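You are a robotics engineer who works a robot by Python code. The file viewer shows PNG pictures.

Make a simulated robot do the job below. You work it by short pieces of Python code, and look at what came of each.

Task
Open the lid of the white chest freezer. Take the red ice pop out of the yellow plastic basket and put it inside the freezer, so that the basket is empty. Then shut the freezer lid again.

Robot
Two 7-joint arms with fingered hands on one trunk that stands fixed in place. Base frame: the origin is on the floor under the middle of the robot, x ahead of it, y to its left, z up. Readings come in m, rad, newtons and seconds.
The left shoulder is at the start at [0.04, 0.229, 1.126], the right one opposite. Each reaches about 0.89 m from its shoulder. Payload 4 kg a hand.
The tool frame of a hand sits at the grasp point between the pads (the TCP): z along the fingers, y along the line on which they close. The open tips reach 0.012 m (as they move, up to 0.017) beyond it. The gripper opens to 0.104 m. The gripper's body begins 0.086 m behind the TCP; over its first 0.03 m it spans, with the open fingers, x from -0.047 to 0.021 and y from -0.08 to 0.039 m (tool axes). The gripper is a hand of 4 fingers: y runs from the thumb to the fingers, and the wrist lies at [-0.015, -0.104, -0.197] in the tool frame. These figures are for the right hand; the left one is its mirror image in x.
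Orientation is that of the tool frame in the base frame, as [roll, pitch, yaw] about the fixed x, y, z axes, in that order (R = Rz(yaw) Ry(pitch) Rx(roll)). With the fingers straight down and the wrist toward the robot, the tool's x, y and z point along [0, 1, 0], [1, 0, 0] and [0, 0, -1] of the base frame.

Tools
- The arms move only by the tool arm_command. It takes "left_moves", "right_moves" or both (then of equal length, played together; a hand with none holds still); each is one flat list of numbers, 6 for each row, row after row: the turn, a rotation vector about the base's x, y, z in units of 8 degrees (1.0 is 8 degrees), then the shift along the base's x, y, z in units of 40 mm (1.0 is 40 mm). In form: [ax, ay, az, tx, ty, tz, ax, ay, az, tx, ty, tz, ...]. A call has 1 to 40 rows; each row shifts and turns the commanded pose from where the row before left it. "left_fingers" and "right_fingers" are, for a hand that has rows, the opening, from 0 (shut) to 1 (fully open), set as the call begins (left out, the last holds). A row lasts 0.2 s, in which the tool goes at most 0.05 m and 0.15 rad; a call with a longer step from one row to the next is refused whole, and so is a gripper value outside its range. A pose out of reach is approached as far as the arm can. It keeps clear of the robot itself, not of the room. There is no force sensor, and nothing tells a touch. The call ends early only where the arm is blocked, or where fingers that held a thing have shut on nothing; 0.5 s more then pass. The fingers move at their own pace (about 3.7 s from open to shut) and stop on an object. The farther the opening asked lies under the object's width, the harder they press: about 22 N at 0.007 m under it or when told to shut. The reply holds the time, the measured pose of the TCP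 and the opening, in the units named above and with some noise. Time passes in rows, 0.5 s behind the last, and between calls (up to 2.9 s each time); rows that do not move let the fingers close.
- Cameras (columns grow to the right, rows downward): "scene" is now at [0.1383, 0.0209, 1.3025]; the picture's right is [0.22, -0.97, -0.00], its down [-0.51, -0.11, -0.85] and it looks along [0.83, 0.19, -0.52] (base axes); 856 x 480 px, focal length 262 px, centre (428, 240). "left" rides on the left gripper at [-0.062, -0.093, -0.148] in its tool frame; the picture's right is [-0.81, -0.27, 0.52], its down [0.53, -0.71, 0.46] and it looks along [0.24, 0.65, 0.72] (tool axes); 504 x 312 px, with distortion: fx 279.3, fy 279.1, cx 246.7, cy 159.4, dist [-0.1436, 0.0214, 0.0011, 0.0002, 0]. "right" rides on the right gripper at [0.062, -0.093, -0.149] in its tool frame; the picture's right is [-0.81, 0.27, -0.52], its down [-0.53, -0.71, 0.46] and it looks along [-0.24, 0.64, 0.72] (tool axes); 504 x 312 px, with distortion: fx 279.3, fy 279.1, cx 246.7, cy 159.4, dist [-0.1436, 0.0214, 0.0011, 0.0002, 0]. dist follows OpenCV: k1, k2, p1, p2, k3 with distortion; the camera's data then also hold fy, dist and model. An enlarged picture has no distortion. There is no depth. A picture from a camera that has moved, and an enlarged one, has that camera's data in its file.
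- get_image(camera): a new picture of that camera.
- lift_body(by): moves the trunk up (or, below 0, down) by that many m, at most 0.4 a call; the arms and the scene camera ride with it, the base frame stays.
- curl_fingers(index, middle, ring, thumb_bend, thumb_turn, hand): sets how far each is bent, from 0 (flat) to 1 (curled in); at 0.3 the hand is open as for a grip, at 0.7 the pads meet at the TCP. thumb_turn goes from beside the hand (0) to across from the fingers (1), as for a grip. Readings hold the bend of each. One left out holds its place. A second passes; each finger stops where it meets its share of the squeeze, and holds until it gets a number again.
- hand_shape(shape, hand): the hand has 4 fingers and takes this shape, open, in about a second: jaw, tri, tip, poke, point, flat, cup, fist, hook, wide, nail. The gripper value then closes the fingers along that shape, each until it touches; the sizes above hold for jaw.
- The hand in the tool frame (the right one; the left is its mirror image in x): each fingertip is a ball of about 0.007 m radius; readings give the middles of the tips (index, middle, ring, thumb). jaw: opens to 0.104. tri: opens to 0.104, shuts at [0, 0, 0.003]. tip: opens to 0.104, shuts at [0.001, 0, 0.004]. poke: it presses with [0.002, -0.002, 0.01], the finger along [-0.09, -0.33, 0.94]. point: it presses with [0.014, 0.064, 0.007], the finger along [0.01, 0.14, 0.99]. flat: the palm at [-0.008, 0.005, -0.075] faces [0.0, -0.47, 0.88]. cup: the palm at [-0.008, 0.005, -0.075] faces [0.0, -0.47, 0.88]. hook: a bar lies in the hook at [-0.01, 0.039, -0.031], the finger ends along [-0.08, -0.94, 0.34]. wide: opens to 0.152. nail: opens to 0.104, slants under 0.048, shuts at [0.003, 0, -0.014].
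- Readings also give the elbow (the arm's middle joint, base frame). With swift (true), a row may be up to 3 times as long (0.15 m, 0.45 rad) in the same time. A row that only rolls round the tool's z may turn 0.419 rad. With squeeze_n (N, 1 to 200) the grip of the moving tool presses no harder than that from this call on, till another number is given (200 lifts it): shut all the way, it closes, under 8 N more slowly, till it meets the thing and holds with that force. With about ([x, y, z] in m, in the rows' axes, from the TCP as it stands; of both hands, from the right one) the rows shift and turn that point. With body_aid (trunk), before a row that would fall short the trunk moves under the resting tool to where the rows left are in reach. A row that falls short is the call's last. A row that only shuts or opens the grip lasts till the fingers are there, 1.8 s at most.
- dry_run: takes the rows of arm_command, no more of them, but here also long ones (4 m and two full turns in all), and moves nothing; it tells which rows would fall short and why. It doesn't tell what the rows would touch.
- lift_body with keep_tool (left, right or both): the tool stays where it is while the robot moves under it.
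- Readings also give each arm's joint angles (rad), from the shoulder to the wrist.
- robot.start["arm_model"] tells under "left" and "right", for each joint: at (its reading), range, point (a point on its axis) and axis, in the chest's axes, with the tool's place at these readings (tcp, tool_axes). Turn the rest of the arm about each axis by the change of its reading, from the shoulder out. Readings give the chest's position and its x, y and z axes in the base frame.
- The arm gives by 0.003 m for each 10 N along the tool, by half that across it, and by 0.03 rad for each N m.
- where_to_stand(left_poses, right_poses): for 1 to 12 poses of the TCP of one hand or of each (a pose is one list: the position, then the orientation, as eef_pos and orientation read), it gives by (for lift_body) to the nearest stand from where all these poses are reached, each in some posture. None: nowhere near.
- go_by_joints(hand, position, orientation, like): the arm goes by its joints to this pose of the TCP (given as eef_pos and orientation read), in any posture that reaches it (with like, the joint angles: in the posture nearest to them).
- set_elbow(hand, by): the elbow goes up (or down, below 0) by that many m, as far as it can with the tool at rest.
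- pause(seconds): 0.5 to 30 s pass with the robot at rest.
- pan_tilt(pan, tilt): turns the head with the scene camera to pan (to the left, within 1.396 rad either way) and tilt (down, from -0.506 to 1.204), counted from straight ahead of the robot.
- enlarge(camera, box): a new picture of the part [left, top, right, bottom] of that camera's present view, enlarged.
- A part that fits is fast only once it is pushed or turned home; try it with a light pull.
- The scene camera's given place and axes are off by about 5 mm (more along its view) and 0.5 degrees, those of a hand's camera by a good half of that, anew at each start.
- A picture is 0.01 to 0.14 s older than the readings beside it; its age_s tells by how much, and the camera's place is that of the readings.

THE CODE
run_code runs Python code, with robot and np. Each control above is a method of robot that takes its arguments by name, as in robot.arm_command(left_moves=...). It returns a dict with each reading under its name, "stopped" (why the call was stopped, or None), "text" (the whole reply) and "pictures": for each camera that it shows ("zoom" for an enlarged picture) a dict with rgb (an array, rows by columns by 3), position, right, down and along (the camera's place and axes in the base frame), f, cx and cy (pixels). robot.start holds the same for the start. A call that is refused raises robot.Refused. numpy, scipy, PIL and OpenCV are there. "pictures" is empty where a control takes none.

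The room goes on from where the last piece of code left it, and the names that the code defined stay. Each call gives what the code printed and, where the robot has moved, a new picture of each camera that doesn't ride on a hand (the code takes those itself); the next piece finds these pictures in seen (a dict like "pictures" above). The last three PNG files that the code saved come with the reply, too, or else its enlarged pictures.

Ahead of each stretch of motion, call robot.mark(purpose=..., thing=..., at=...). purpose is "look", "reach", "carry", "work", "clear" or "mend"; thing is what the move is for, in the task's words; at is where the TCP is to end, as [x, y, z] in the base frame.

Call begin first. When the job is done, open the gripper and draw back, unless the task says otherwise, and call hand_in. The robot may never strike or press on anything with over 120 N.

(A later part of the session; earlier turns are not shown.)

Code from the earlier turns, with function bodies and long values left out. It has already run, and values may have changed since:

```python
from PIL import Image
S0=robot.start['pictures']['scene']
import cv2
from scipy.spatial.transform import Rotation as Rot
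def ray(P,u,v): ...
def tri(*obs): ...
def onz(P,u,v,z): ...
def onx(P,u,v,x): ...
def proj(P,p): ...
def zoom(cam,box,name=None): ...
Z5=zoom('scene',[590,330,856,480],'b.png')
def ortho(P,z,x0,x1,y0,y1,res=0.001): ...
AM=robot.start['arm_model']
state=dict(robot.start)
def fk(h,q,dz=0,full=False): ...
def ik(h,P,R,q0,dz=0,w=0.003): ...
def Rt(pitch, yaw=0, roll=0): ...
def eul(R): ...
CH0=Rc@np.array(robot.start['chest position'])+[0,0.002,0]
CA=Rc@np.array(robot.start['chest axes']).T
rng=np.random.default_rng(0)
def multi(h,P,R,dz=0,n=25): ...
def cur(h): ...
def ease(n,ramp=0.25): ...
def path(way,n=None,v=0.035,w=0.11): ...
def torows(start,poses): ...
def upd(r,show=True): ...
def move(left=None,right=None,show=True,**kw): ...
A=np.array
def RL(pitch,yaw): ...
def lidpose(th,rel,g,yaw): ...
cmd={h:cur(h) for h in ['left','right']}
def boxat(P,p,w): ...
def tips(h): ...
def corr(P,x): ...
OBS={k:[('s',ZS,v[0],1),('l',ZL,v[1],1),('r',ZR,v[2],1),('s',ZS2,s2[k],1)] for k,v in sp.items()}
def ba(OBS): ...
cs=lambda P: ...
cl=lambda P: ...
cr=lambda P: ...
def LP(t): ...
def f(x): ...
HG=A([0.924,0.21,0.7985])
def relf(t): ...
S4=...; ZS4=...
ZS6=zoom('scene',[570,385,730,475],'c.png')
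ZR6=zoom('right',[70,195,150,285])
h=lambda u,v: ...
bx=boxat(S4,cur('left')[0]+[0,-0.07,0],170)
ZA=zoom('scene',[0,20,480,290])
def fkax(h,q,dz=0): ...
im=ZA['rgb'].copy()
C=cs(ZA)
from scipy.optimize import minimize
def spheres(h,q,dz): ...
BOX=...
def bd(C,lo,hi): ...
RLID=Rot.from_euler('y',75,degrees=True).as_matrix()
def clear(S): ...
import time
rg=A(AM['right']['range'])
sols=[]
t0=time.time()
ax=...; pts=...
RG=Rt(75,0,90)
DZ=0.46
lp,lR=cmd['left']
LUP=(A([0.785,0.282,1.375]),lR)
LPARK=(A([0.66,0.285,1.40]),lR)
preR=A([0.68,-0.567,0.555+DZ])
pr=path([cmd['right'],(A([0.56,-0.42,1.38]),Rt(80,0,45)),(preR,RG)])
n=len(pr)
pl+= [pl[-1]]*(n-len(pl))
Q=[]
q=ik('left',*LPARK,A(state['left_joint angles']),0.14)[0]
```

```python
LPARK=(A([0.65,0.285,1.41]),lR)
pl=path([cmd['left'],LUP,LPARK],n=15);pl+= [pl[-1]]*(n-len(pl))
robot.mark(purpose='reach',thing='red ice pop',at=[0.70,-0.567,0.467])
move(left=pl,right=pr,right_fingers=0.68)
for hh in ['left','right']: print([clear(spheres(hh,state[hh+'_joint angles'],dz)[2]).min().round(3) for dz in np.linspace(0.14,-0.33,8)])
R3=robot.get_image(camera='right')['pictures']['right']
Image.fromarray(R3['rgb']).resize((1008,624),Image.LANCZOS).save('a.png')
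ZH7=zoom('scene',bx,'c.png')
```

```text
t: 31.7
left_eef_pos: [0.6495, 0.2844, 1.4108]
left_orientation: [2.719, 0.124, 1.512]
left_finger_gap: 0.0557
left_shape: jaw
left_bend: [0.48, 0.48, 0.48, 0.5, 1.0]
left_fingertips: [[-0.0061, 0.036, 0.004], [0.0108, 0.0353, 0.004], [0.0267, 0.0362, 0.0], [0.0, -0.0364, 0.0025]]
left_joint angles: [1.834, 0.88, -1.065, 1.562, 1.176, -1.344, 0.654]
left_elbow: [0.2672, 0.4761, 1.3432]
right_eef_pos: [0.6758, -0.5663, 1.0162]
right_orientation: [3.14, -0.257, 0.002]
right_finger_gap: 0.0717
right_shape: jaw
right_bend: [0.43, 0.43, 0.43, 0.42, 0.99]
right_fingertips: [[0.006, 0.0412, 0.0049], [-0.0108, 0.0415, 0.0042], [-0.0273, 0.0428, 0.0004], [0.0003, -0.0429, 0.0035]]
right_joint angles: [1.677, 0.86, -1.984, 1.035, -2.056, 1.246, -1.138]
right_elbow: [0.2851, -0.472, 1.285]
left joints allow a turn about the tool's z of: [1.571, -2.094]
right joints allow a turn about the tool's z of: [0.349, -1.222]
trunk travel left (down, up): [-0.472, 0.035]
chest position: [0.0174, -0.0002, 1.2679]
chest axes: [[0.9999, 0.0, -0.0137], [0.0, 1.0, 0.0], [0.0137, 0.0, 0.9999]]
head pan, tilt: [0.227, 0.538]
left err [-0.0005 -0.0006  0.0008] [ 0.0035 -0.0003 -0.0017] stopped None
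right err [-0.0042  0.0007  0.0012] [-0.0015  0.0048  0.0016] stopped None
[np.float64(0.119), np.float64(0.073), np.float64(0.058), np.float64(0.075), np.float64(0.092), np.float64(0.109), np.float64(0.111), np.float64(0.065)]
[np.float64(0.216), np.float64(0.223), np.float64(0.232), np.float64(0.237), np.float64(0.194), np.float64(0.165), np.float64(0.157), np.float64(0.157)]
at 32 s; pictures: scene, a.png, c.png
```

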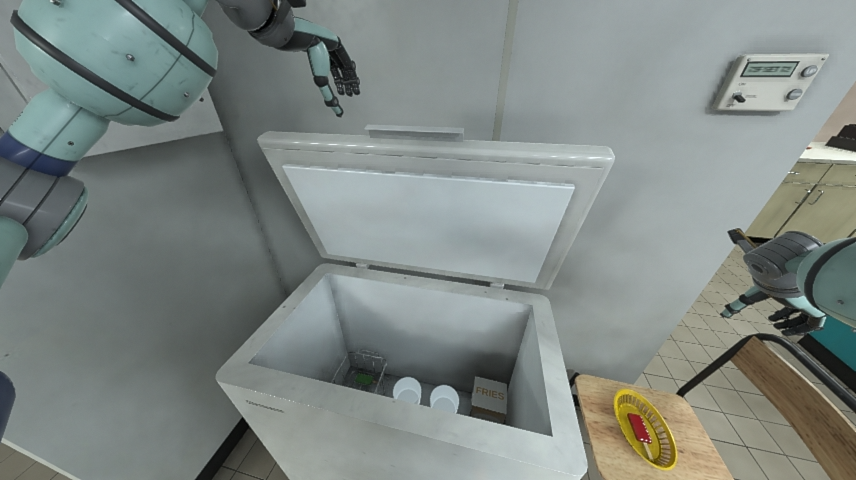

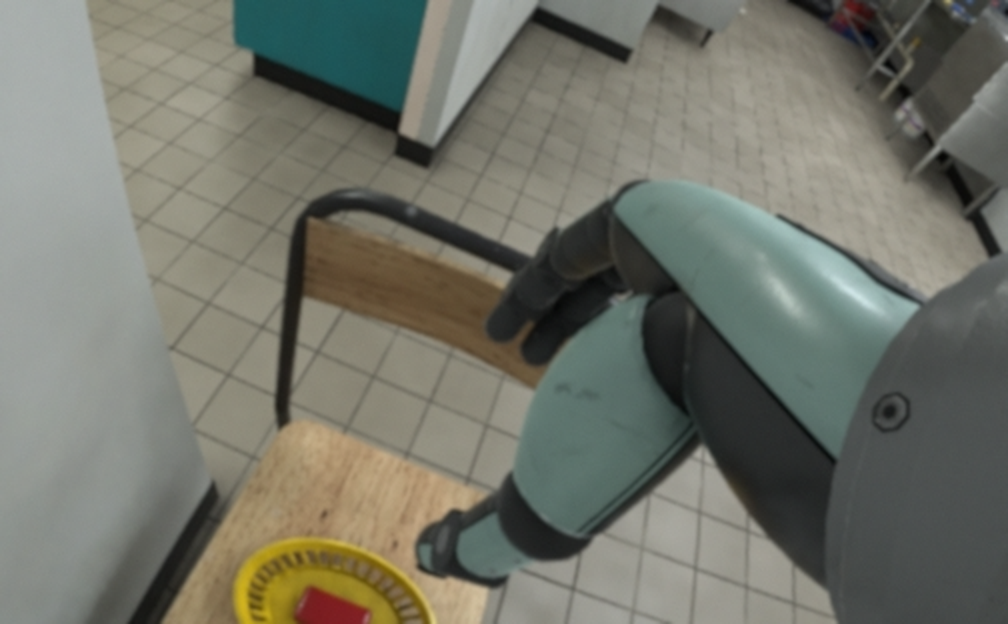

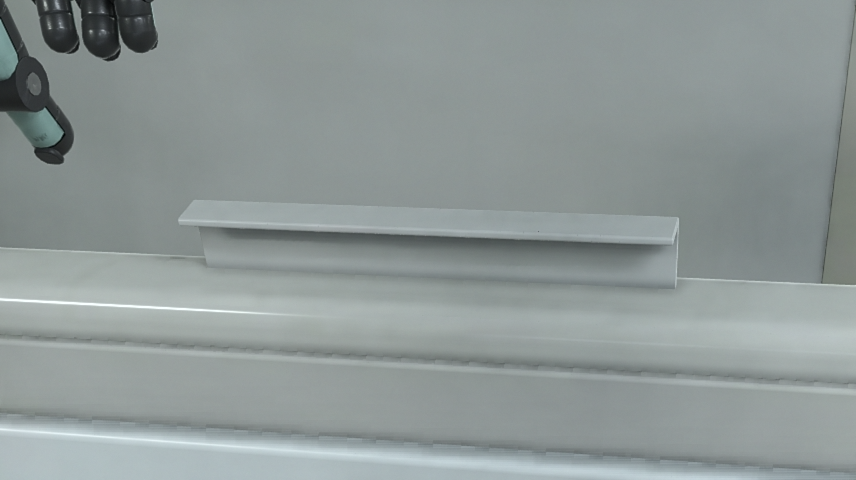

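```python
def lift(by,show=False):
    r=upd(robot.lift_body(by=by),show)
    for hh in cmd: cmd[hh]=(cmd[hh][0]+[0,0,by],cmd[hh][1])
    print('lift',r['stopped'],r['t'],state['trunk travel left (down, up)'],[cur(hh)[0]-cmd[hh][0] for hh in cmd])
def img(c): return robot.get_image(camera=c)['pictures'][c]
POP=A([0.70,-0.567,0.465])
lift(-0.30)
R4=img('right');ZR8=zoom('right',boxat(R4,POP,150))
S5=img('scene')
lift(-0.16,True)
R5=img('right');ZR9=zoom('right',boxat(R5,POP,220))
S6=img('scene')
Image.fromarray(np.vstack([np.hstack([R4['rgb'],R5['rgb']]),np.hstack([ZR8['rgb'][:312],ZR9['rgb'][:312]])])).save('a.png')
ZS7=zoom('scene',boxat(S6,POP+[0,0,0.06],220),'b.png')
```

```text
lift None 36.1 [-0.172, 0.335] [array([-0.0013, -0.0002,  0.0007]), array([-0.003 , -0.    ,  0.0014])]
t: 38.7
left_eef_pos: [0.647, 0.2846, 0.9536]
left_orientation: [2.719, 0.126, 1.511]
left_finger_gap: 0.0557
left_shape: jaw
left_bend: [0.48, 0.48, 0.48, 0.5, 1.0]
left_fingertips: [[-0.0061, 0.036, 0.004], [0.0108, 0.0353, 0.004], [0.0267, 0.0362, 0.0], [0.0, -0.0364, 0.0025]]
left_joint angles: [1.834, 0.869, -1.072, 1.543, 1.175, -1.332, 0.648]
left_elbow: [0.2712, 0.4763, 0.885]
right_eef_pos: [0.6752, -0.5666, 0.5574]
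right_orientation: [3.14, -0.257, 0.0]
right_finger_gap: 0.0717
right_shape: jaw
right_bend: [0.43, 0.43, 0.43, 0.42, 0.99]
right_fingertips: [[0.006, 0.0412, 0.0049], [-0.0108, 0.0415, 0.0042], [-0.0273, 0.0428, 0.0004], [0.0003, -0.0429, 0.0035]]
right_joint angles: [1.677, 0.831, -2.005, 0.986, -2.03, 1.227, -1.154]
right_elbow: [0.2924, -0.4636, 0.8263]
trunk travel left (down, up): [-0.012, 0.495]
chest position: [0.0106, 0.0005, 0.808]
chest axes: [[0.9999, 0.0, -0.0134], [0.0, 1.0, -0.0001], [0.0134, 0.0001, 0.9999]]
head pan, tilt: [0.227, 0.538]
lift None 38.7 [-0.012, 0.495] [array([-0.003 , -0.0004,  0.0036]), array([-0.0048,  0.0004,  0.0024])]
at 39 s; pictures: scene, a.png, b.png
```

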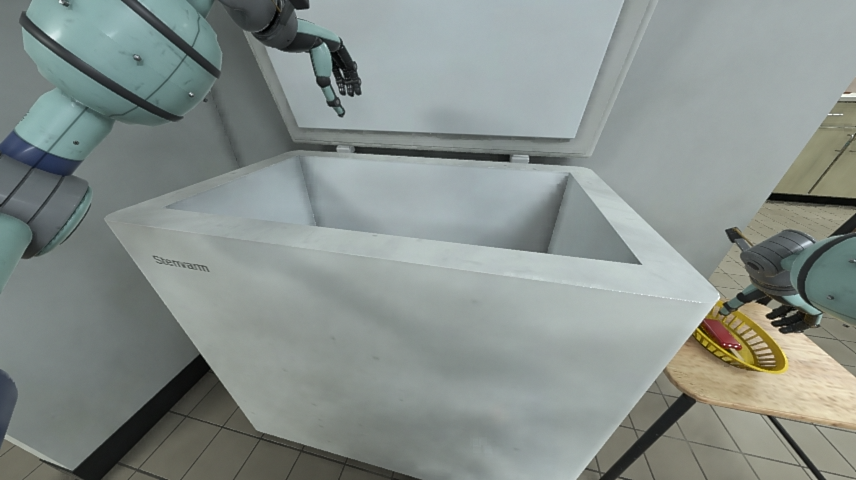

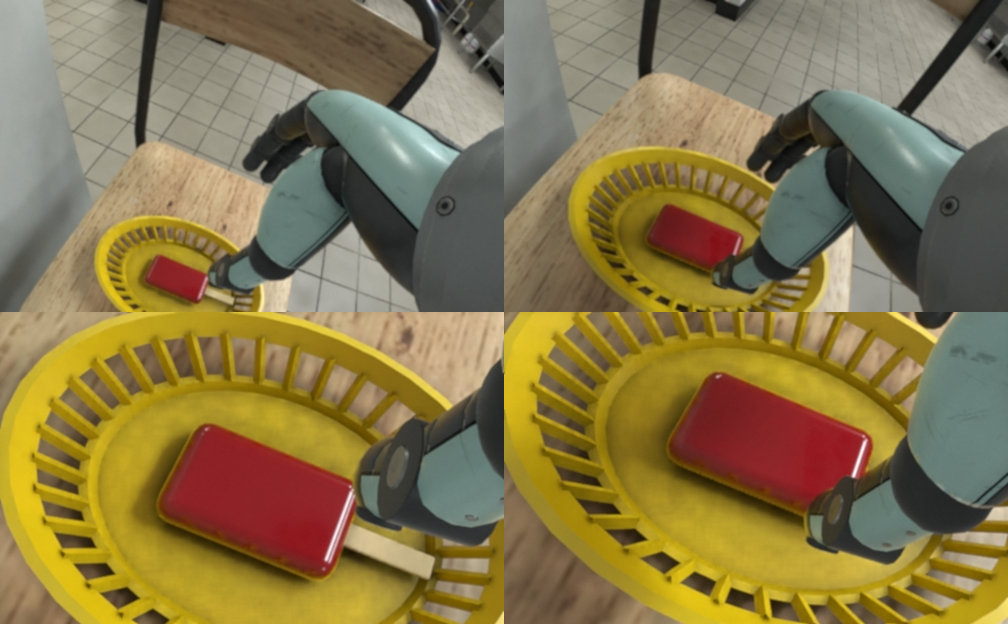

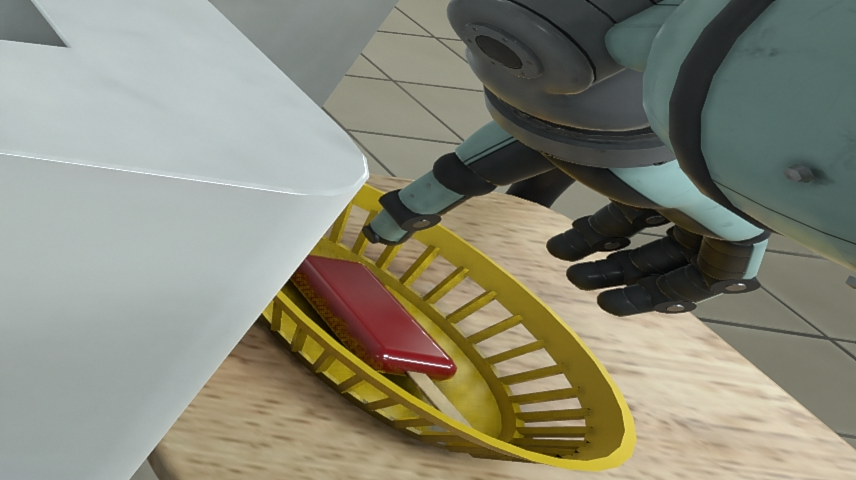

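```python
ZS8=zoom('scene',[540,160,740,310],'b.png')
OBS['srl']=[('s',ZS6,(393,306),3),('s',Z5,(241,287),2),('s',ZS7,(406,372),3),('r',ZR8,(343,545-312),3)]
OBS['srr']=[('s',ZS6,(412,310),3),('s',Z5,(254,290),2),('s',ZS7,(424,374),3),('r',ZR8,(352,525-312),3)]
OBS['stl']=[('s',ZS6,(428,392),2),('s',Z5,(267,339),2),('r',ZR8,(429,578-312),2)]
OBS['str']=[('s',ZS6,(447,396),2),('s',Z5,(280,342),2),('r',ZR8,(434,558-312),2)]
OBS['rimFR']=[('s',ZS4,(737,390),1.5),('s',ZS7,(68,47),2)]
OBS['rimBR']=[('s',ZS4,(693,115),1.5),('s',S6,(571,173),1)]
OBS['rimFL']=[('s',ZS4,(100,236),1.5),('s',S6,(166,207),1)]
CC,PT=ba(OBS)
for t in tips('right'): print(t,proj(cs(ZS7),t),proj(cr(R5),t))
rows=[]
for z in [0.455,0.465,0.475]:
    rows.append(np.hstack([ortho(P,z,0.60,0.80,-0.64,-0.49,0.0006) for P in (cs(ZS6),cs(ZS7),cr(ZR8),cr(ZR9))]))
Image.fromarray(np.vstack(rows)).save('a.png')
```

```text
cost 10.271428066197862 82
[[ 0.0017 -0.0028  0.0078  0.0021  0.0075 -0.0044]
 [ 0.0014  0.0019 -0.0036  0.0006  0.0049 -0.0003]
 [-0.0012  0.0001 -0.0013  0.0003 -0.0038  0.    ]]
a [0.6407 0.1258 0.8519] [0.0035 0.0024 0.0048]
b [0.6286 0.1677 0.8519] [0.0035 0.0025 0.0048]
c [0.7527 0.1339 0.8532] [0.0046 0.0025 0.0053]
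d [0.8678 0.1318 0.8541] [0.006  0.0027 0.0059]
e [0.5258 0.2862 0.851 ] [0.0029 0.0029 0.0046]
f [0.4727 0.1658 0.8502] [0.0025 0.0023 0.0041]
g [0.7889 0.4365 0.8522] [0.0056 0.0047 0.0062]
h [ 0.4201 -0.0613  0.85  ] [0.0023 0.0022 0.0048]
i [0.5615 0.6249 0.8492] [0.0045 0.0067 0.0067]
root [0.3987 0.0828 0.8316] [0.0022 0.0021 0.004 ]
top [0.3659 0.082  0.8316] [0.0016 0.0021 0.0024]
bot [0.3655 0.0821 0.8096] [0.0016 0.0021 0.0023]
Ltop [0.3689 0.3239 0.8245] [0.0047 0.006  0.0109]
disp [ 0.9897 -0.5649  1.4657] [0.0075 0.0056 0.0037]
down [ 0.982  -0.6324  1.419 ] [0.007  0.0058 0.0036]
srl [ 0.6632 -0.5645  0.4675] [0.0022 0.002  0.004 ]
srr [ 0.6627 -0.5734  0.4684] [0.0022 0.002  0.0041]
stl [ 0.6212 -0.5648  0.4677] [0.0021 0.0019 0.0043]
str [ 0.6212 -0.5739  0.4678] [0.0021 0.0019 0.0043]
rimFR [ 0.4644 -0.1874  0.7842] [0.0026 0.0025 0.0032]
rimBR [ 0.8597 -0.1869  0.7856] [0.0065 0.0035 0.0048]
rimFL [0.4668 0.59   0.7813] [0.0039 0.0046 0.004 ]
[ 0.6822 -0.6078  0.5542] [569.9274 256.563 ] [252.8524 165.8143]
[ 0.6658 -0.6081  0.5507] [592.7833 284.6151] [270.9709 176.6207]
[ 0.6489 -0.6094  0.5501] [624.0764 311.0992] [290.7669 184.2768]
[ 0.6764 -0.5237  0.554 ] [394.7688 238.4104] [223.6074 275.3321]
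at 39 s; pictures: b.png, a.png
```

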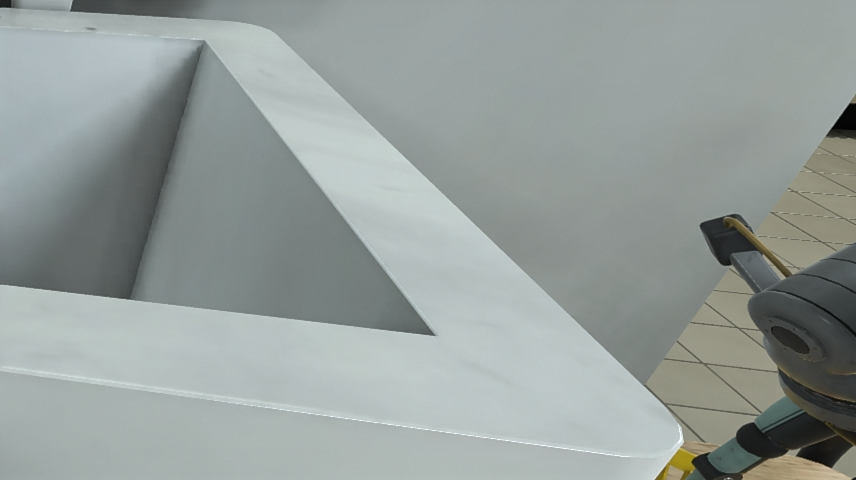

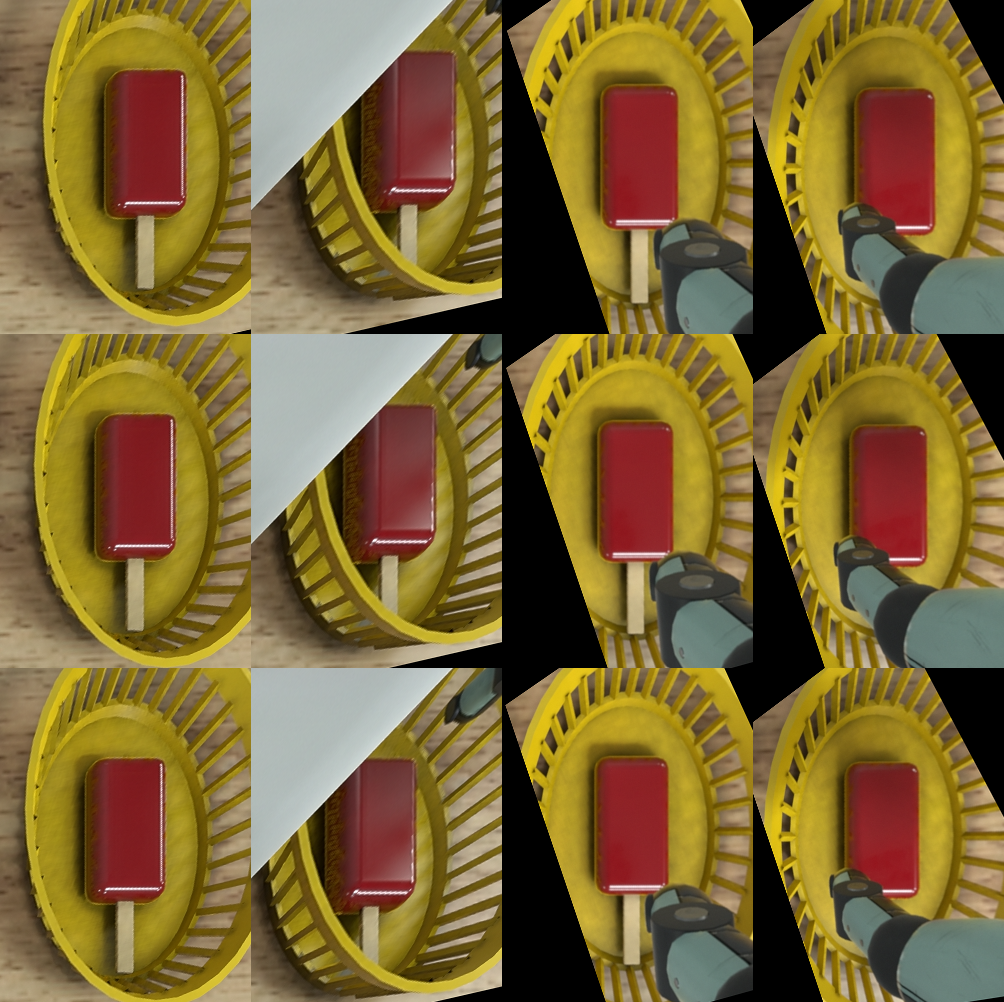

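```python
cmd['right']=(cur('right')[0]+[0.001,0,0],RG)
GP=A([0.706,-0.5695,0.4715])
pr=path([cmd['right'],(A([0.703,-0.5693,0.505]),RG),(GP,RG)],n=10)
d=robot.dry_run(right_moves=torows(cmd['right'],pr))['text'];print(d)
if d.startswith('every row'):
    robot.mark(purpose='reach',thing='red ice pop',at=GP.tolist())
    move(right=pr,right_fingers=0.54)
    R6=img('right');ZR10=zoom('right',boxat(R6,GP,220))
    Image.fromarray(ZR10['rgb']).resize((1008,624),Image.LANCZOS).save('a.png')
    ZS9=zoom('scene',boxat(S6,POP+[-0.02,0,0.02],150),'b.png')
    print(tips('right'))
```

```text
every row is in reach
right fingertips at the last pose, as now bent (base frame): [[0.713, -0.611, 0.468], [0.696, -0.611, 0.464], [0.68, -0.612, 0.464], [0.707, -0.526, 0.467]]
t: 41.2
left_eef_pos: [0.6484, 0.2836, 0.9487]
left_orientation: [2.721, 0.126, 1.512]
left_finger_gap: 0.0557
left_shape: jaw
left_bend: [0.48, 0.48, 0.48, 0.5, 1.0]
left_fingertips: [[-0.0061, 0.036, 0.004], [0.0108, 0.0353, 0.004], [0.0267, 0.0362, 0.0], [0.0, -0.0364, 0.0025]]
left_joint angles: [1.831, 0.873, -1.073, 1.545, 1.175, -1.33, 0.648]
left_elbow: [0.2712, 0.4763, 0.885]
right_eef_pos: [0.7055, -0.5692, 0.4736]
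right_orientation: [3.135, -0.255, 0.003]
right_finger_gap: 0.0566
right_shape: jaw
right_bend: [0.49, 0.49, 0.49, 0.48, 1.0]
right_fingertips: [[0.0063, 0.0344, 0.0044], [-0.0107, 0.0352, 0.0033], [-0.0269, 0.0349, 0.0006], [0.0006, -0.0363, 0.0032]]
right_joint angles: [1.442, 0.609, -1.963, 0.539, -1.955, 1.04, -1.267]
right_elbow: [0.3341, -0.4027, 0.7605]
right joints allow a turn about the tool's z of: [0.0, -1.047]
trunk travel left (down, up): [-0.012, 0.495]
chest position: [0.0104, 0.0008, 0.808]
chest axes: [[0.9999, 0.0, -0.013], [0.0, 1.0, -0.0005], [0.013, 0.0005, 0.9999]]
head pan, tilt: [0.227, 0.538]
right err [-0.0005  0.0003  0.0021] [-0.0064  0.0068  0.0013] stopped None
[[ 0.7128 -0.6036  0.4712]
 [ 0.696  -0.6044  0.4679]
 [ 0.6797 -0.6042  0.4665]
 [ 0.7068 -0.5329  0.4704]]
at 41 s; pictures: scene, a.png, b.png
```

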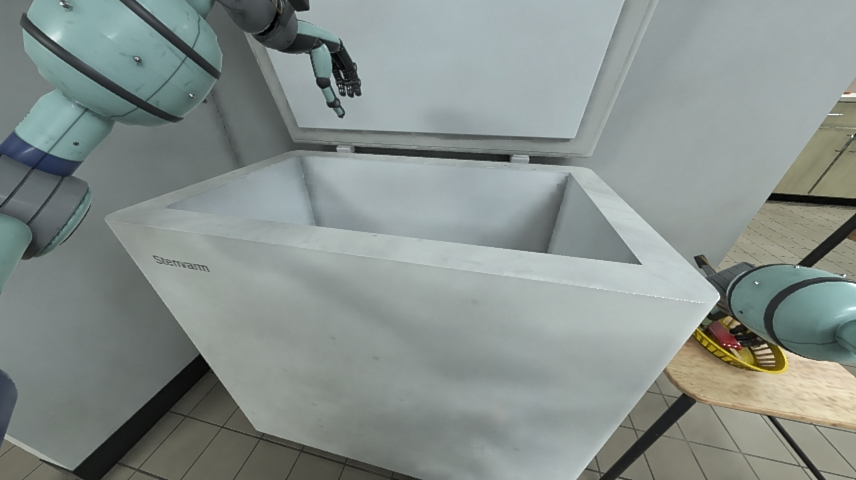

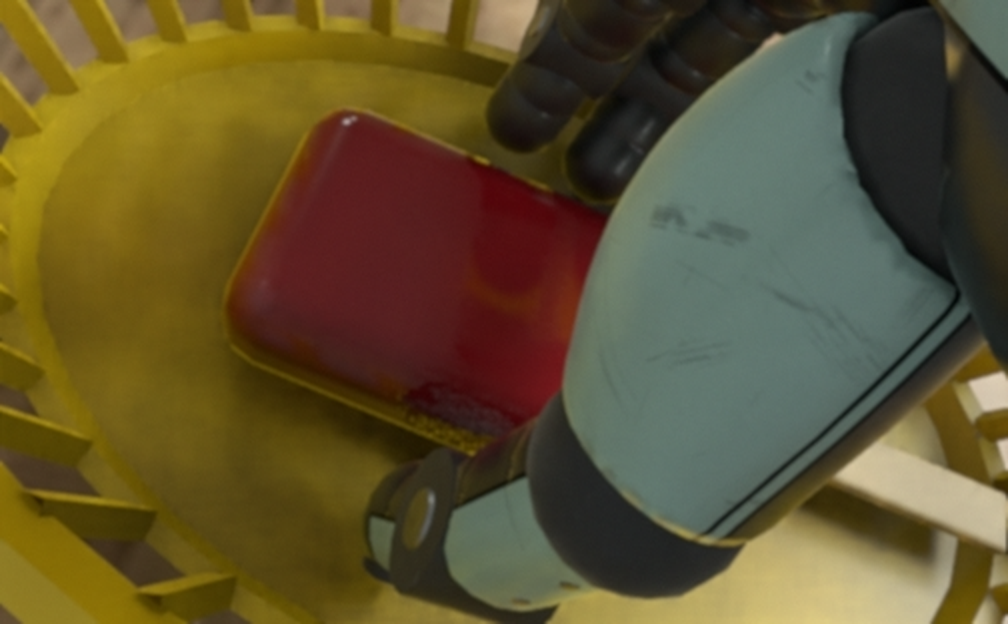

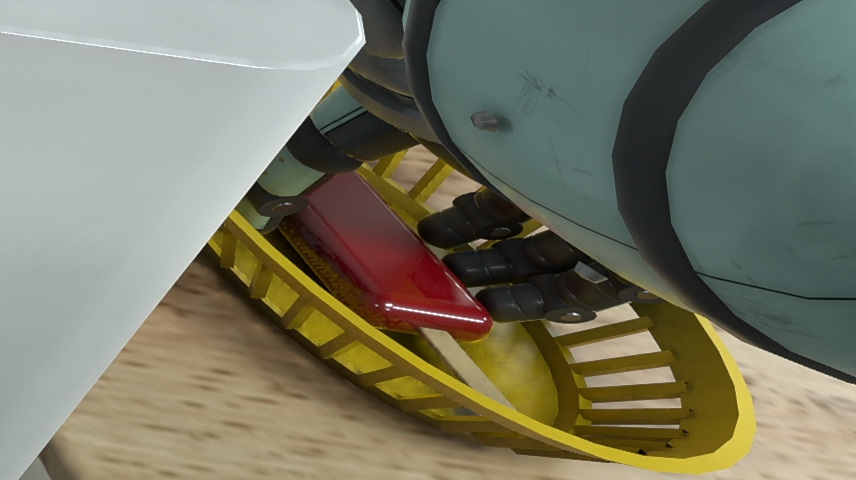

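```python
print(tri((cs(ZS9),437,230),(cr(ZR10),*h(521,117))),tri((cs(ZS9),463,268),(cr(ZR10),*h(603,163))))
# floor height: match the floor ring between the hand camera views
def g(P,z): 
    o=ortho(P,z,0.74,0.785,-0.61,-0.53,0.0004).astype('f4')[...,:2].mean(-1)
    return cv2.GaussianBlur(o,(0,0),1.5)-cv2.GaussianBlur(o,(0,0),6)
xs=np.arange(0.785,0.74,-0.0004);ys=np.arange(-0.53,-0.61,-0.0004);X,Y=np.meshgrid(xs,ys,indexing='ij')
m=(((X-0.70)/0.079)**2+((Y+0.569)/0.047)**2<1.0)&((X>0.756)|(abs(Y+0.569)>0.03))
for z in np.arange(0.446,0.468,0.002):
    a,b,c,d=[g(P,z)[m] for P in (cr(ZR8),cr(ZR9),cr(ZR10),cs(ZS6))];print(round(z,3),np.corrcoef([a,b,c,d])[2].round(2))
Image.fromarray(np.vstack([np.hstack([ortho(P,z,0.60,0.80,-0.64,-0.49,0.0006) for P in (cs(ZS6),cr(ZR8),cr(ZR9),cr(ZR10))]) for z in (0.452,0.458)])).save('a.png')
```

```text
(array([ 0.7157, -0.6009,  0.4735]), [2.8980962139657385e-05, 2.898096213970607e-05]) (array([ 0.6995, -0.6018,  0.4697]), [5.8567142782005806e-05, 5.856714278196324e-05])
0.446 [-0.04  0.4   1.    0.05]
0.448 [0.01 0.41 1.   0.12]
0.45 [0.09 0.41 1.   0.13]
0.452 [0.18 0.41 1.   0.08]
0.454 [0.26 0.4  1.   0.06]
0.456 [0.35 0.38 1.   0.13]
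0.458 [0.41 0.38 1.   0.17]
0.46 [0.42 0.34 1.   0.32]
0.462 [0.39 0.32 1.   0.43]
0.464 [0.3  0.3  1.   0.56]
0.466 [0.17 0.28 1.   0.64]
0.468 [0.04 0.29 1.   0.54]
at 41 s; pictures: a.png
```

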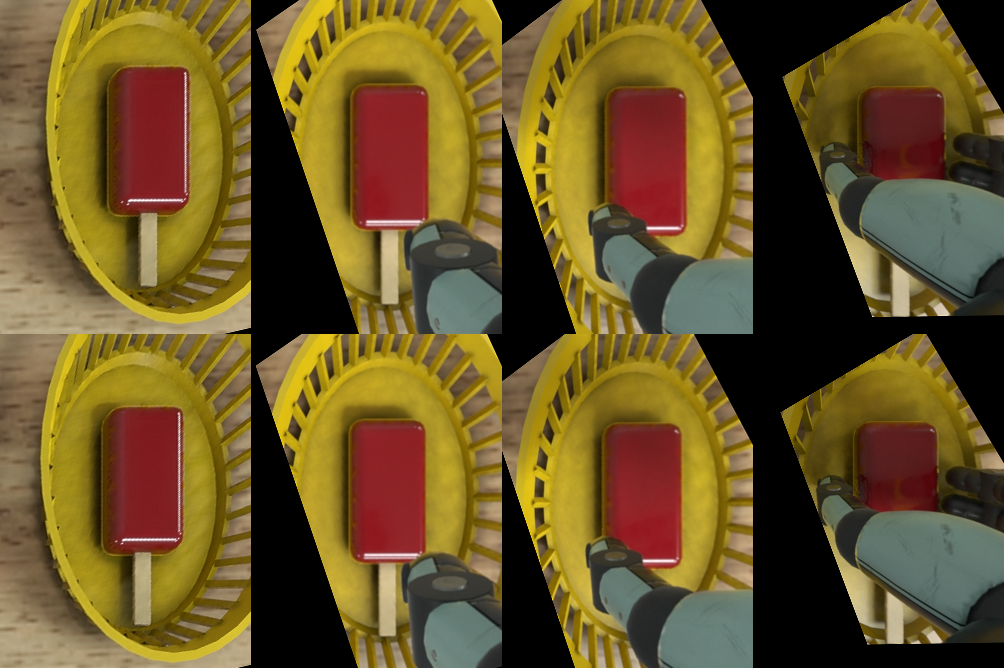

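```python
GP=GP+[0,-0.0005,-0.003]
move(right=[(GP,RG)],show=False)
move(right=[(GP,RG)],right_fingers=0.0,squeeze_n=10,show=False)
print(state['right_finger_gap'],state['right_bend'],tips('right'))
Za=zoom('right',boxat(R6,GP,220))
if 0.035<state['right_finger_gap']<0.05:
    UP=A([0.69,-0.566,0.56])
    robot.mark(purpose='carry',thing='red ice pop',at=[0.56,-0.095,0.54])
    move(right=path([cmd['right'],(GP+[0,0,0.04],RG),(UP,RG)],n=9))
    R7=img('right');Zb=zoom('right',boxat(R6,GP,220))
    Image.fromarray(np.vstack([np.hstack([Za['rgb'][:312],Zb['rgb'][:312]]),np.hstack([R6['rgb'],R7['rgb']])])).save('a.png')
ZS10=zoom('scene',boxat(S6,POP+[0,0,0.06],220),'b.png')
```

```text
right err [-0.0004 -0.0003  0.0043] [-0.0151  0.0128 -0.0069] stopped None
right err [ 0.0001 -0.0014  0.0058] [-0.0141  0.0118 -0.0017] stopped None
0.0392 [0.55, 0.56, 0.56, 0.55, 1.0] [[ 0.7129 -0.5973  0.4725]
 [ 0.6959 -0.597   0.4671]
 [ 0.6797 -0.5969  0.4677]
 [ 0.7077 -0.5423  0.471 ]]
t: 46.0
left_eef_pos: [0.6485, 0.2842, 0.9511]
left_orientation: [2.72, 0.124, 1.51]
left_finger_gap: 0.0557
left_shape: jaw
left_bend: [0.48, 0.48, 0.48, 0.5, 1.0]
left_fingertips: [[-0.0061, 0.036, 0.004], [0.0108, 0.0353, 0.004], [0.0267, 0.0362, 0.0], [0.0, -0.0364, 0.0025]]
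left_joint angles: [1.831, 0.873, -1.073, 1.545, 1.175, -1.33, 0.648]
left_elbow: [0.2712, 0.4763, 0.885]
right_eef_pos: [0.6893, -0.5665, 0.5583]
right_orientation: [3.137, -0.257, -0.002]
right_finger_gap: 0.0384
right_shape: jaw
right_bend: [0.55, 0.56, 0.56, 0.54, 1.0]
right_fingertips: [[0.0052, 0.0268, 0.0045], [-0.0111, 0.0255, 0.0045], [-0.0273, 0.0254, 0.0002], [-0.0006, -0.029, 0.0024]]
right_joint angles: [1.653, 0.777, -1.984, 0.885, -2.012, 1.218, -1.197]
right_elbow: [0.3031, -0.4512, 0.8192]
right joints allow a turn about the tool's z of: [0.349, -1.222]
trunk travel left (down, up): [-0.012, 0.495]
chest position: [0.0107, 0.001, 0.8088]
chest axes: [[0.9999, 0.0, -0.0138], [0.0, 1.0, 0.0001], [0.0138, -0.0001, 0.9999]]
head pan, tilt: [0.227, 0.538]
right err [-0.0007 -0.0005 -0.0017] [-0.0044  0.0048 -0.0032] stopped None
at 46 s; pictures: scene, a.png, b.png
```

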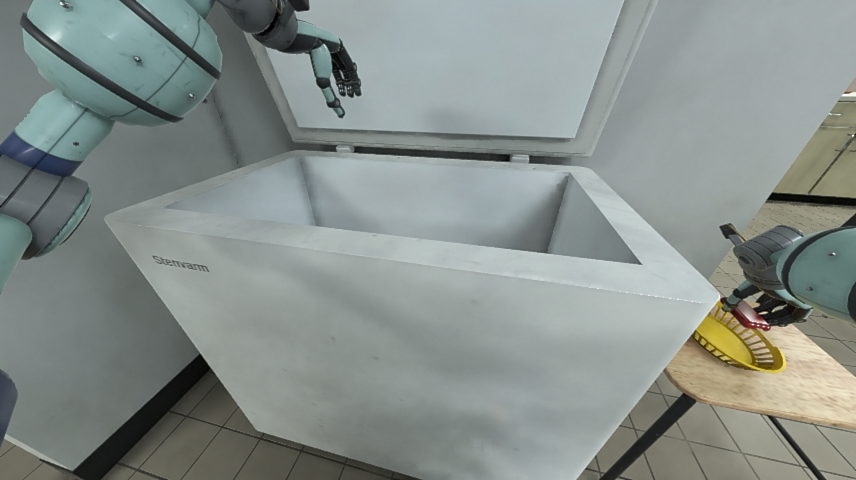

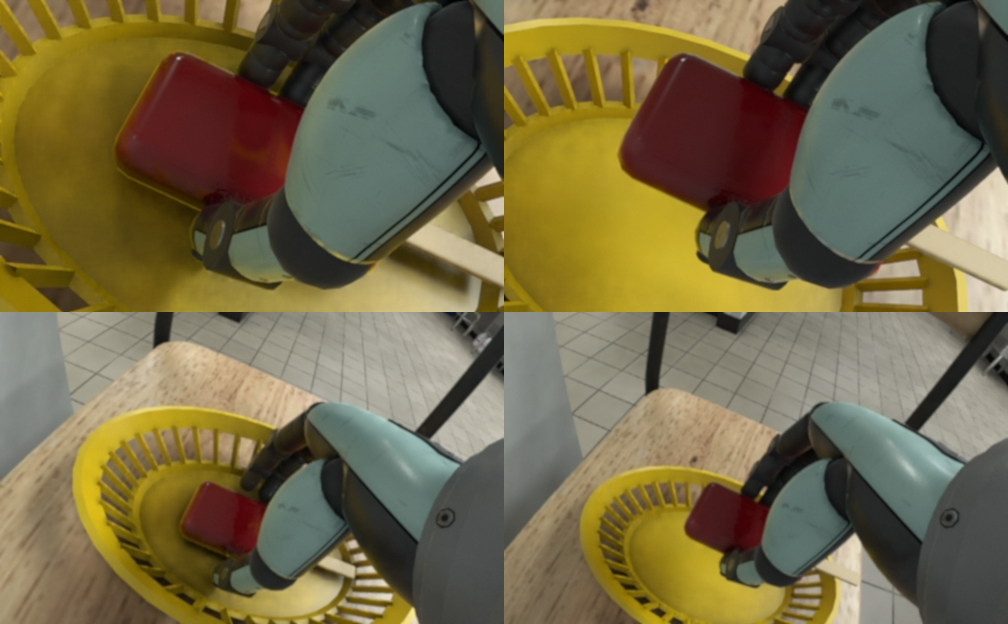

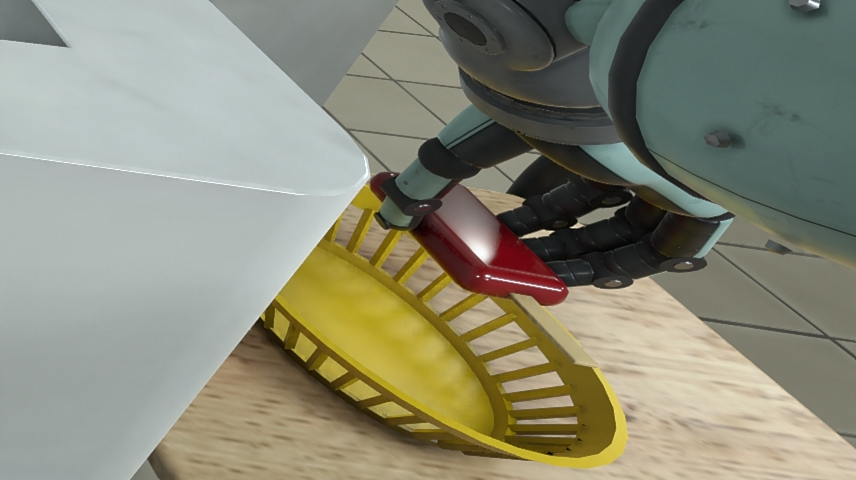

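```python
BOX=[([0.398,-0.25,0],[0.466,0.66,0.787]),([0.398,-0.25,0],[0.92,-0.185,0.787]),([0.855,-0.25,0],[0.92,0.66,0.787]),([0.398,0.587,0],[0.92,0.66,0.787])]
print('front box',[onz(cr(ZR6),*h(*uv),0.372) for uv in [(402,381),(572,459)]])
nrm=RG.T@[0,0,1];axp=RG.T@[1,0,0]
sols={}
for tilt in [3,12,25]:
  for marg in [0.015]:
    tgt=(0.558,-0.092)
    x0=A([1.58,-0.06,-2.5,0.85,-0.7,1.3,0.0,-0.17]);cache={}
    def ev(x):
        k=x.tobytes()
        if k not in cache: cache[k]=spheres('right',x[:7],x[7])
        return cache[k]
    s=minimize(lambda x:ev(x)[0][2],x0,method='SLSQP',bounds=[(a+0.06,b-0.06) for a,b in rg]+[(-0.33,0.17)],
      constraints=[{'type':'ineq','fun':lambda x:np.r_[clear(ev(x)[2])[:3].ravel()-marg,(ev(x)[1]@nrm)[2]-np.cos(np.radians(tilt))]},{'type':'eq','fun':lambda x:ev(x)[0][:2]-tgt}],options={'maxiter':200})
    P,R,pts,ax=fkax('right',s.x[:7],s.x[7]);sols[tilt]=s.x
    print(tilt,s.success,s.x.round(3),P.round(3),'elbow',pts[3].round(3),'wrist',pts[5].round(3),'axis',R@axp,'n',R@nrm)
    print(np.min([clear(spheres('right',s.x[:7],dz)[2]).min(0) for dz in np.linspace(s.x[7],0.14,30)],0).round(3))
q0=A(state['right_joint angles']);q1=sols[12][:7]
for dz in [0.08,0.14]:
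    for t in np.linspace(0,1,11):
        P,R,S=spheres('right',q0+(q1-q0)*t,dz);print(dz,round(t,1),P.round(3),clear(S).min().round(3),clear([(P,0.05)]).min().round(3))
```

```text
front box [array([ 0.6143, -0.0334,  0.372 ]), array([ 0.6154, -0.1613,  0.372 ])]
3 True [ 1.622 -0.135 -2.506  0.646 -0.594  1.724  0.594 -0.247] [ 0.558 -0.092  0.55 ] elbow [ 0.394 -0.164  0.867] wrist [ 0.653 -0.03   0.743] axis [ 0.0143 -0.9995 -0.0276] n [-0.0433 -0.0282  0.9986]
[0.096 0.048 0.029 0.02  0.015 0.019 0.035 0.015 0.045 0.096 0.133 0.178 0.12  0.082 0.04  0.106 0.084 0.046 0.02  0.081]
12 True [ 1.604 -0.085 -2.506  0.759 -0.624  1.542  0.463 -0.221] [ 0.558 -0.092  0.53 ] elbow [ 0.397 -0.181  0.886] wrist [ 0.639 -0.045  0.734] axis [ 0.1346 -0.9799 -0.1473] n [-0.074  -0.1583  0.9846]
[0.082 0.033 0.017 0.015 0.015 0.025 0.047 0.034 0.064 0.082 0.126 0.188 0.134 0.098 0.03  0.094 0.076 0.04  0.018 0.081]
25 True [ 1.601 -0.086 -2.506  0.756 -0.686  1.587  0.019 -0.22 ] [ 0.558 -0.092  0.53 ] elbow [ 0.396 -0.181  0.886] wrist [ 0.639 -0.045  0.734] axis [ 0.4838 -0.8124 -0.3254] n [ 0.1164 -0.3089  0.9439]
[0.082 0.033 0.017 0.015 0.015 0.025 0.047 0.034 0.064 0.083 0.125 0.188 0.134 0.098 0.044 0.089 0.071 0.044 0.021 0.093]
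0.08 0.0 [ 0.693 -0.565  0.955] 0.214 0.303
0.08 0.1 [ 0.701 -0.51   0.933] 0.178 0.248
0.08 0.2 [ 0.703 -0.456  0.913] 0.145 0.192
0.08 0.3 [ 0.699 -0.404  0.895] 0.117 0.138
0.08 0.4 [ 0.691 -0.354  0.88 ] 0.094 0.089
0.08 0.5 [ 0.678 -0.305  0.866] 0.081 0.046
0.08 0.6 [ 0.661 -0.259  0.854] 0.058 0.018
0.08 0.7 [ 0.64  -0.214  0.845] 0.046 0.008
0.08 0.8 [ 0.616 -0.172  0.838] 0.042 0.002
0.08 0.9 [ 0.588 -0.131  0.834] 0.058 0.021
0.08 1.0 [ 0.558 -0.092  0.832] 0.057 0.052
0.14 0.0 [ 0.693 -0.565  1.015] 0.208 0.296
0.14 0.1 [ 0.701 -0.51   0.993] 0.172 0.246
0.14 0.2 [ 0.703 -0.456  0.973] 0.139 0.202
0.14 0.3 [ 0.699 -0.404  0.955] 0.108 0.167
0.14 0.4 [ 0.691 -0.354  0.94 ] 0.083 0.134
0.14 0.5 [ 0.678 -0.305  0.926] 0.068 0.099
0.14 0.6 [ 0.661 -0.259  0.914] 0.069 0.077
0.14 0.7 [ 0.64  -0.214  0.905] 0.085 0.068
0.14 0.8 [ 0.616 -0.172  0.898] 0.102 0.062
0.14 0.9 [ 0.588 -0.131  0.894] 0.111 0.069
0.14 1.0 [ 0.558 -0.092  0.892] 0.11 0.09
at 46 s; pictures: none, as the robot has not moved
```

```python
qT=A([1.604,-0.082,-2.50,0.745,-0.63,1.53,0.35])
PT_,RT_,S=spheres('right',qT,0.14);print(PT_,RT_@axp,RT_@nrm)
print([clear(spheres('right',qT,dz)[2]).min().round(3) for dz in np.linspace(0.14,-0.22,10)])
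robot.mark(purpose='carry',thing='red ice pop',at=[0.565,-0.095,0.535])
lift(0.40);lift(0.06)
print(state['right_finger_gap'])
ZH8=zoom('scene',bx,'c.png')
if state['right_finger_gap']>0.03:
    r=upd(robot.go_by_joints(hand='right',position=(PT_+[0.001,0,0.001]).tolist(),orientation=eul(RT_),like=qT.tolist()))
    cmd['right']=cur('right')
    R8=img('right');Image.fromarray(R8['rgb']).resize((1008,624),Image.LANCZOS).save('a.png')
```

```text
[ 0.5666 -0.0882  0.8922] [ 0.2196 -0.953  -0.2086] [-0.0644 -0.2276  0.9716]
[np.float64(0.113), np.float64(0.078), np.float64(0.047), np.float64(0.027), np.float64(0.025), np.float64(0.025), np.float64(0.025), np.float64(0.025), np.float64(0.025), np.float64(0.014)]
lift None 51.2 [-0.412, 0.095] [array([-0.0004, -0.0011, -0.0005]), array([ 0.0005,  0.001 , -0.0026])]
lift None 52.5 [-0.472, 0.035] [array([-0.0011,  0.    , -0.0001]), array([ 0.0014,  0.0001, -0.0036])]
0.0386
Traceback (most recent call last):
  File "code36", line 10, in <module>
    r=upd(robot.go_by_joints(hand='right',position=(PT_+[0.001,0,0.001]).tolist(),orientation=eul(RT_),like=qT.tolist()))
          ~~~~~~~~~~~~~~~~~~^^^^^^^^^^^^^^^^^^^^^^^^^^^^^^^^^^^^^^^^^^^^^^^^^^^^^^^^^^^^^^^^^^^^^^^^^^^^^^^^^^^^^^^^^^^^
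Refused: it found no way there; nothing moved
at 53 s; pictures: scene, c.png
```

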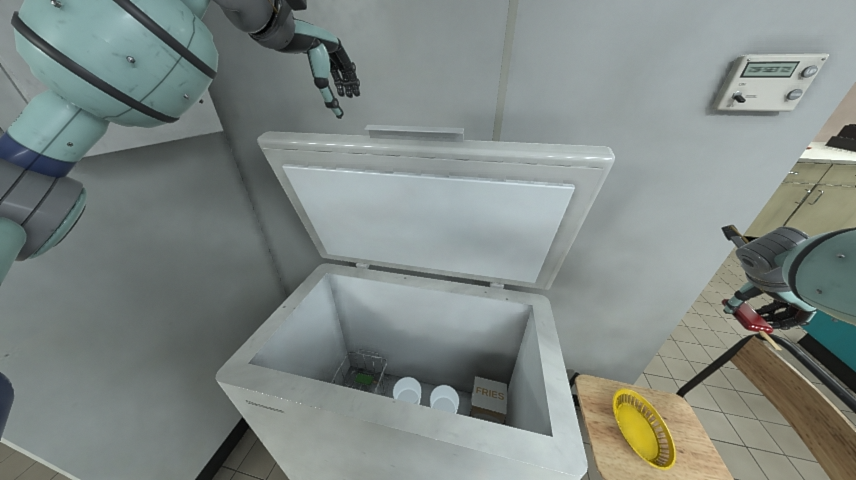

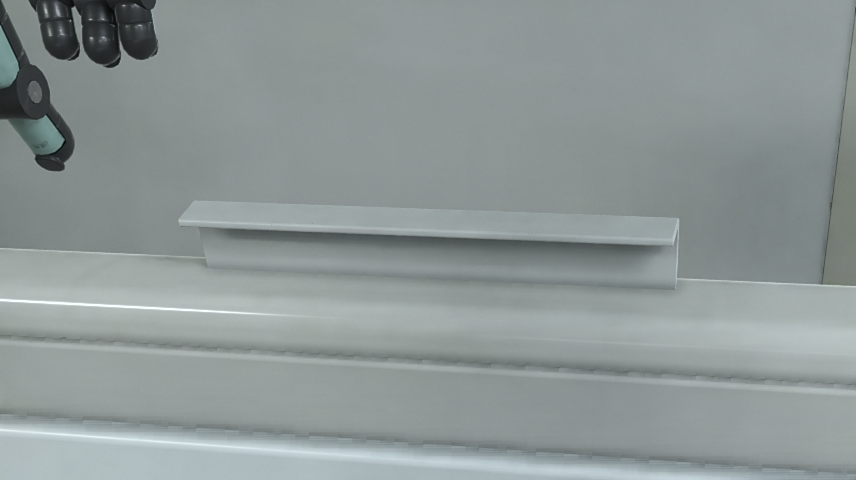

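```python
def best(q3min,tilt=15,marg=0.016,tgt=(0.563,-0.092)):
    x0=A([1.58,-0.06,q3min+0.01,0.85,-0.7,1.3,0.3,-0.17]);cache={}
    def ev(x):
        k=x.tobytes()
        if k not in cache: cache[k]=spheres('right',x[:7],x[7])
        return cache[k]
    b=[(a+0.15,b-0.15) for a,b in rg]+[(-0.33,0.17)];b[2]=(q3min,0);b[6]=(0.1,0.6)
    s=minimize(lambda x:ev(x)[0][2],x0,method='SLSQP',bounds=b,
      constraints=[{'type':'ineq','fun':lambda x:np.r_[clear(ev(x)[2])[:3].ravel()-marg,(ev(x)[1]@nrm)[2]-np.cos(np.radians(tilt))]},{'type':'eq','fun':lambda x:ev(x)[0][:2]-tgt}],options={'maxiter':200})
    P,R,pts,ax=fkax('right',s.x[:7],s.x[7])
    print(q3min,s.success,s.x.round(3),P.round(3),'elbow',pts[3].round(3),'wrist',pts[5].round(3),'axis',R@axp,'n',R@nrm)
    return s.x
B={k:best(k) for k in [-2.5,-2.4,-2.3,-2.1,-1.9]}
q0=A(state['right_joint angles']);q1=B[-2.4][:7]
off=cmd['right'][0]-fk('right',q0,0.14)[0];print(off,q0)
pr=[(fk('right',q0+(q1-q0)*t,0.14)[0]+off*(1-t),fk('right',q0+(q1-q0)*t,0.14)[1]) for t in ease(22)]
print(robot.dry_run(right_moves=torows(cmd['right'],pr))['text'])
```

```text
-2.5 True [ 1.599 -0.088 -2.5    0.745 -0.642  1.541  0.44  -0.22 ] [ 0.563 -0.092  0.532] elbow [ 0.396 -0.18   0.886] wrist [ 0.64  -0.044  0.736] axis [ 0.1587 -0.9756 -0.1514] n [-0.082  -0.1659  0.9827]
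-2.4 True [ 1.566 -0.069 -2.4    0.731 -0.765  1.582  0.433 -0.212] [ 0.563 -0.092  0.537] elbow [ 0.396 -0.184  0.884] wrist [ 0.639 -0.04   0.741] axis [ 0.2039 -0.9674 -0.1503] n [-0.0666 -0.1669  0.9837]
-2.3 True [ 1.525 -0.055 -2.3    0.71  -0.889  1.629  0.369 -0.201] [ 0.563 -0.092  0.544] elbow [ 0.395 -0.187  0.883] wrist [ 0.639 -0.037  0.747] axis [ 0.284  -0.9431 -0.1728] n [-0.0304 -0.1891  0.9815]
-2.1 True [ 1.418 -0.044 -2.1    0.626 -1.096  1.69   0.433 -0.17 ] [ 0.563 -0.092  0.557] elbow [ 0.39  -0.187  0.884] wrist [ 0.64  -0.037  0.76 ] axis [ 0.2324 -0.9608 -0.1509] n [-0.0482 -0.1664  0.9849]
-1.9 True [ 1.304 -0.067 -1.9    0.471 -1.28   1.74   0.36  -0.134] [ 0.563 -0.092  0.569] elbow [ 0.38  -0.177  0.887] wrist [ 0.645 -0.047  0.772] axis [ 0.2111 -0.9573 -0.1974] n [-0.0309 -0.2084  0.9775]
[ 0.0034 -0.0011  0.0049] [ 1.676  0.799 -2.018  0.935 -2.005  1.218 -1.171]
every row is in reach
right fingertips at the last pose, as now bent (base frame): [[0.539, -0.102, 0.882], [0.537, -0.087, 0.88], [0.532, -0.069, 0.882], [0.592, -0.086, 0.888]]
at 53 s; pictures: scene
```

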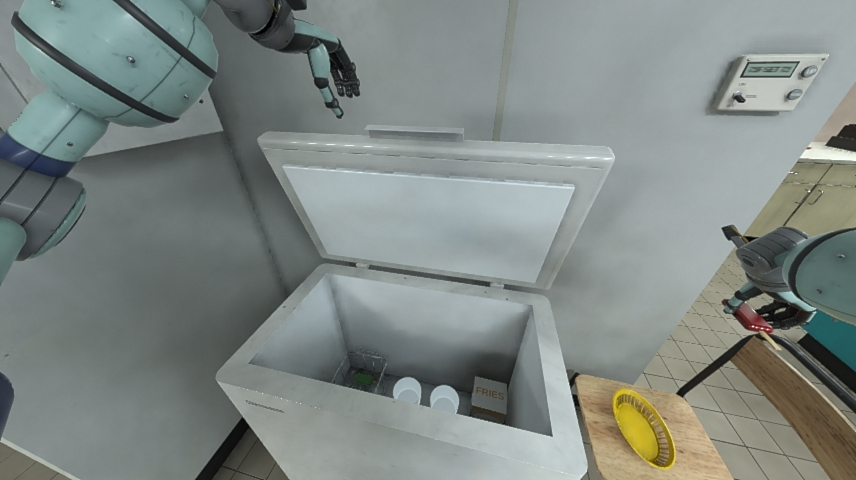

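```python
qT=B[-2.4][:7];PT_,RT_=fk('right',qT,0.14)
try:
    r=upd(robot.go_by_joints(hand='right',position=PT_.tolist(),orientation=eul(RT_),like=qT.tolist()))
    cmd['right']=(PT_,RT_)
except robot.Refused as e:
    print('refused',e)
    move(right=pr)
q=A(state['right_joint angles'])
print(fk('right',q,0.14)[0]-cur('right')[0])
for dz in np.arange(0.14,-0.23,-0.03): 
    c=clear(spheres('right',q,dz)[2]);print(round(dz,2),c.min().round(3),np.unravel_index(c.argmin(),c.shape))
R8=img('right');Image.fromarray(R8['rgb']).resize((1008,624),Image.LANCZOS).save('a.png')
```

```text
refused it found no way there; nothing moved
t: 57.2
left_eef_pos: [0.6483, 0.2848, 1.4113]
left_orientation: [2.72, 0.124, 1.51]
left_finger_gap: 0.0557
left_shape: jaw
left_bend: [0.48, 0.48, 0.48, 0.5, 1.0]
left_fingertips: [[-0.0061, 0.036, 0.004], [0.0108, 0.0353, 0.004], [0.0267, 0.0362, 0.0], [0.0, -0.0364, 0.0025]]
left_joint angles: [1.838, 0.881, -1.073, 1.562, 1.18, -1.339, 0.656]
left_elbow: [0.2698, 0.4755, 1.3456]
right_eef_pos: [0.562, -0.0905, 0.8876]
right_orientation: [-3.049, -0.111, -1.39]
right_finger_gap: 0.0395
right_shape: jaw
right_bend: [0.56, 0.56, 0.56, 0.55, 1.0]
right_fingertips: [[0.006, 0.0255, 0.0031], [-0.0111, 0.0247, 0.0041], [-0.0272, 0.0258, -0.0003], [-0.0008, -0.03, 0.0037]]
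right_joint angles: [1.333, 0.044, -1.689, 0.733, -1.45, 1.829, 0.565]
right_elbow: [0.3743, -0.213, 1.1849]
right joints allow a turn about the tool's z of: [2.269, -3.84]
trunk travel left (down, up): [-0.472, 0.035]
chest position: [0.0179, -0.0007, 1.2675]
chest axes: [[0.9999, 0.0, -0.0138], [0.0, 1.0, 0.0001], [0.0138, -0.0001, 0.9999]]
head pan, tilt: [0.227, 0.538]
right err [-0.001   0.0015 -0.0018] [-0.0025  0.0062 -0.0017] stopped None
[-0.003   0.0007 -0.0017]
0.14 0.105 (np.int64(0), np.int64(18))
0.11 0.078 (np.int64(0), np.int64(18))
0.08 0.052 (np.int64(0), np.int64(18))
0.05 0.031 (np.int64(0), np.int64(18))
0.02 0.019 (np.int64(0), np.int64(18))
-0.01 0.018 (np.int64(0), np.int64(18))
-0.04 0.018 (np.int64(0), np.int64(18))
-0.07 0.018 (np.int64(0), np.int64(18))
-0.1 0.018 (np.int64(0), np.int64(18))
-0.13 0.018 (np.int64(0), np.int64(18))
-0.16 0.008 (np.int64(1), np.int64(3))
-0.19 -0.012 (np.int64(0), np.int64(7))
-0.22 -0.033 (np.int64(0), np.int64(7))
at 57 s; pictures: scene, a.png
```

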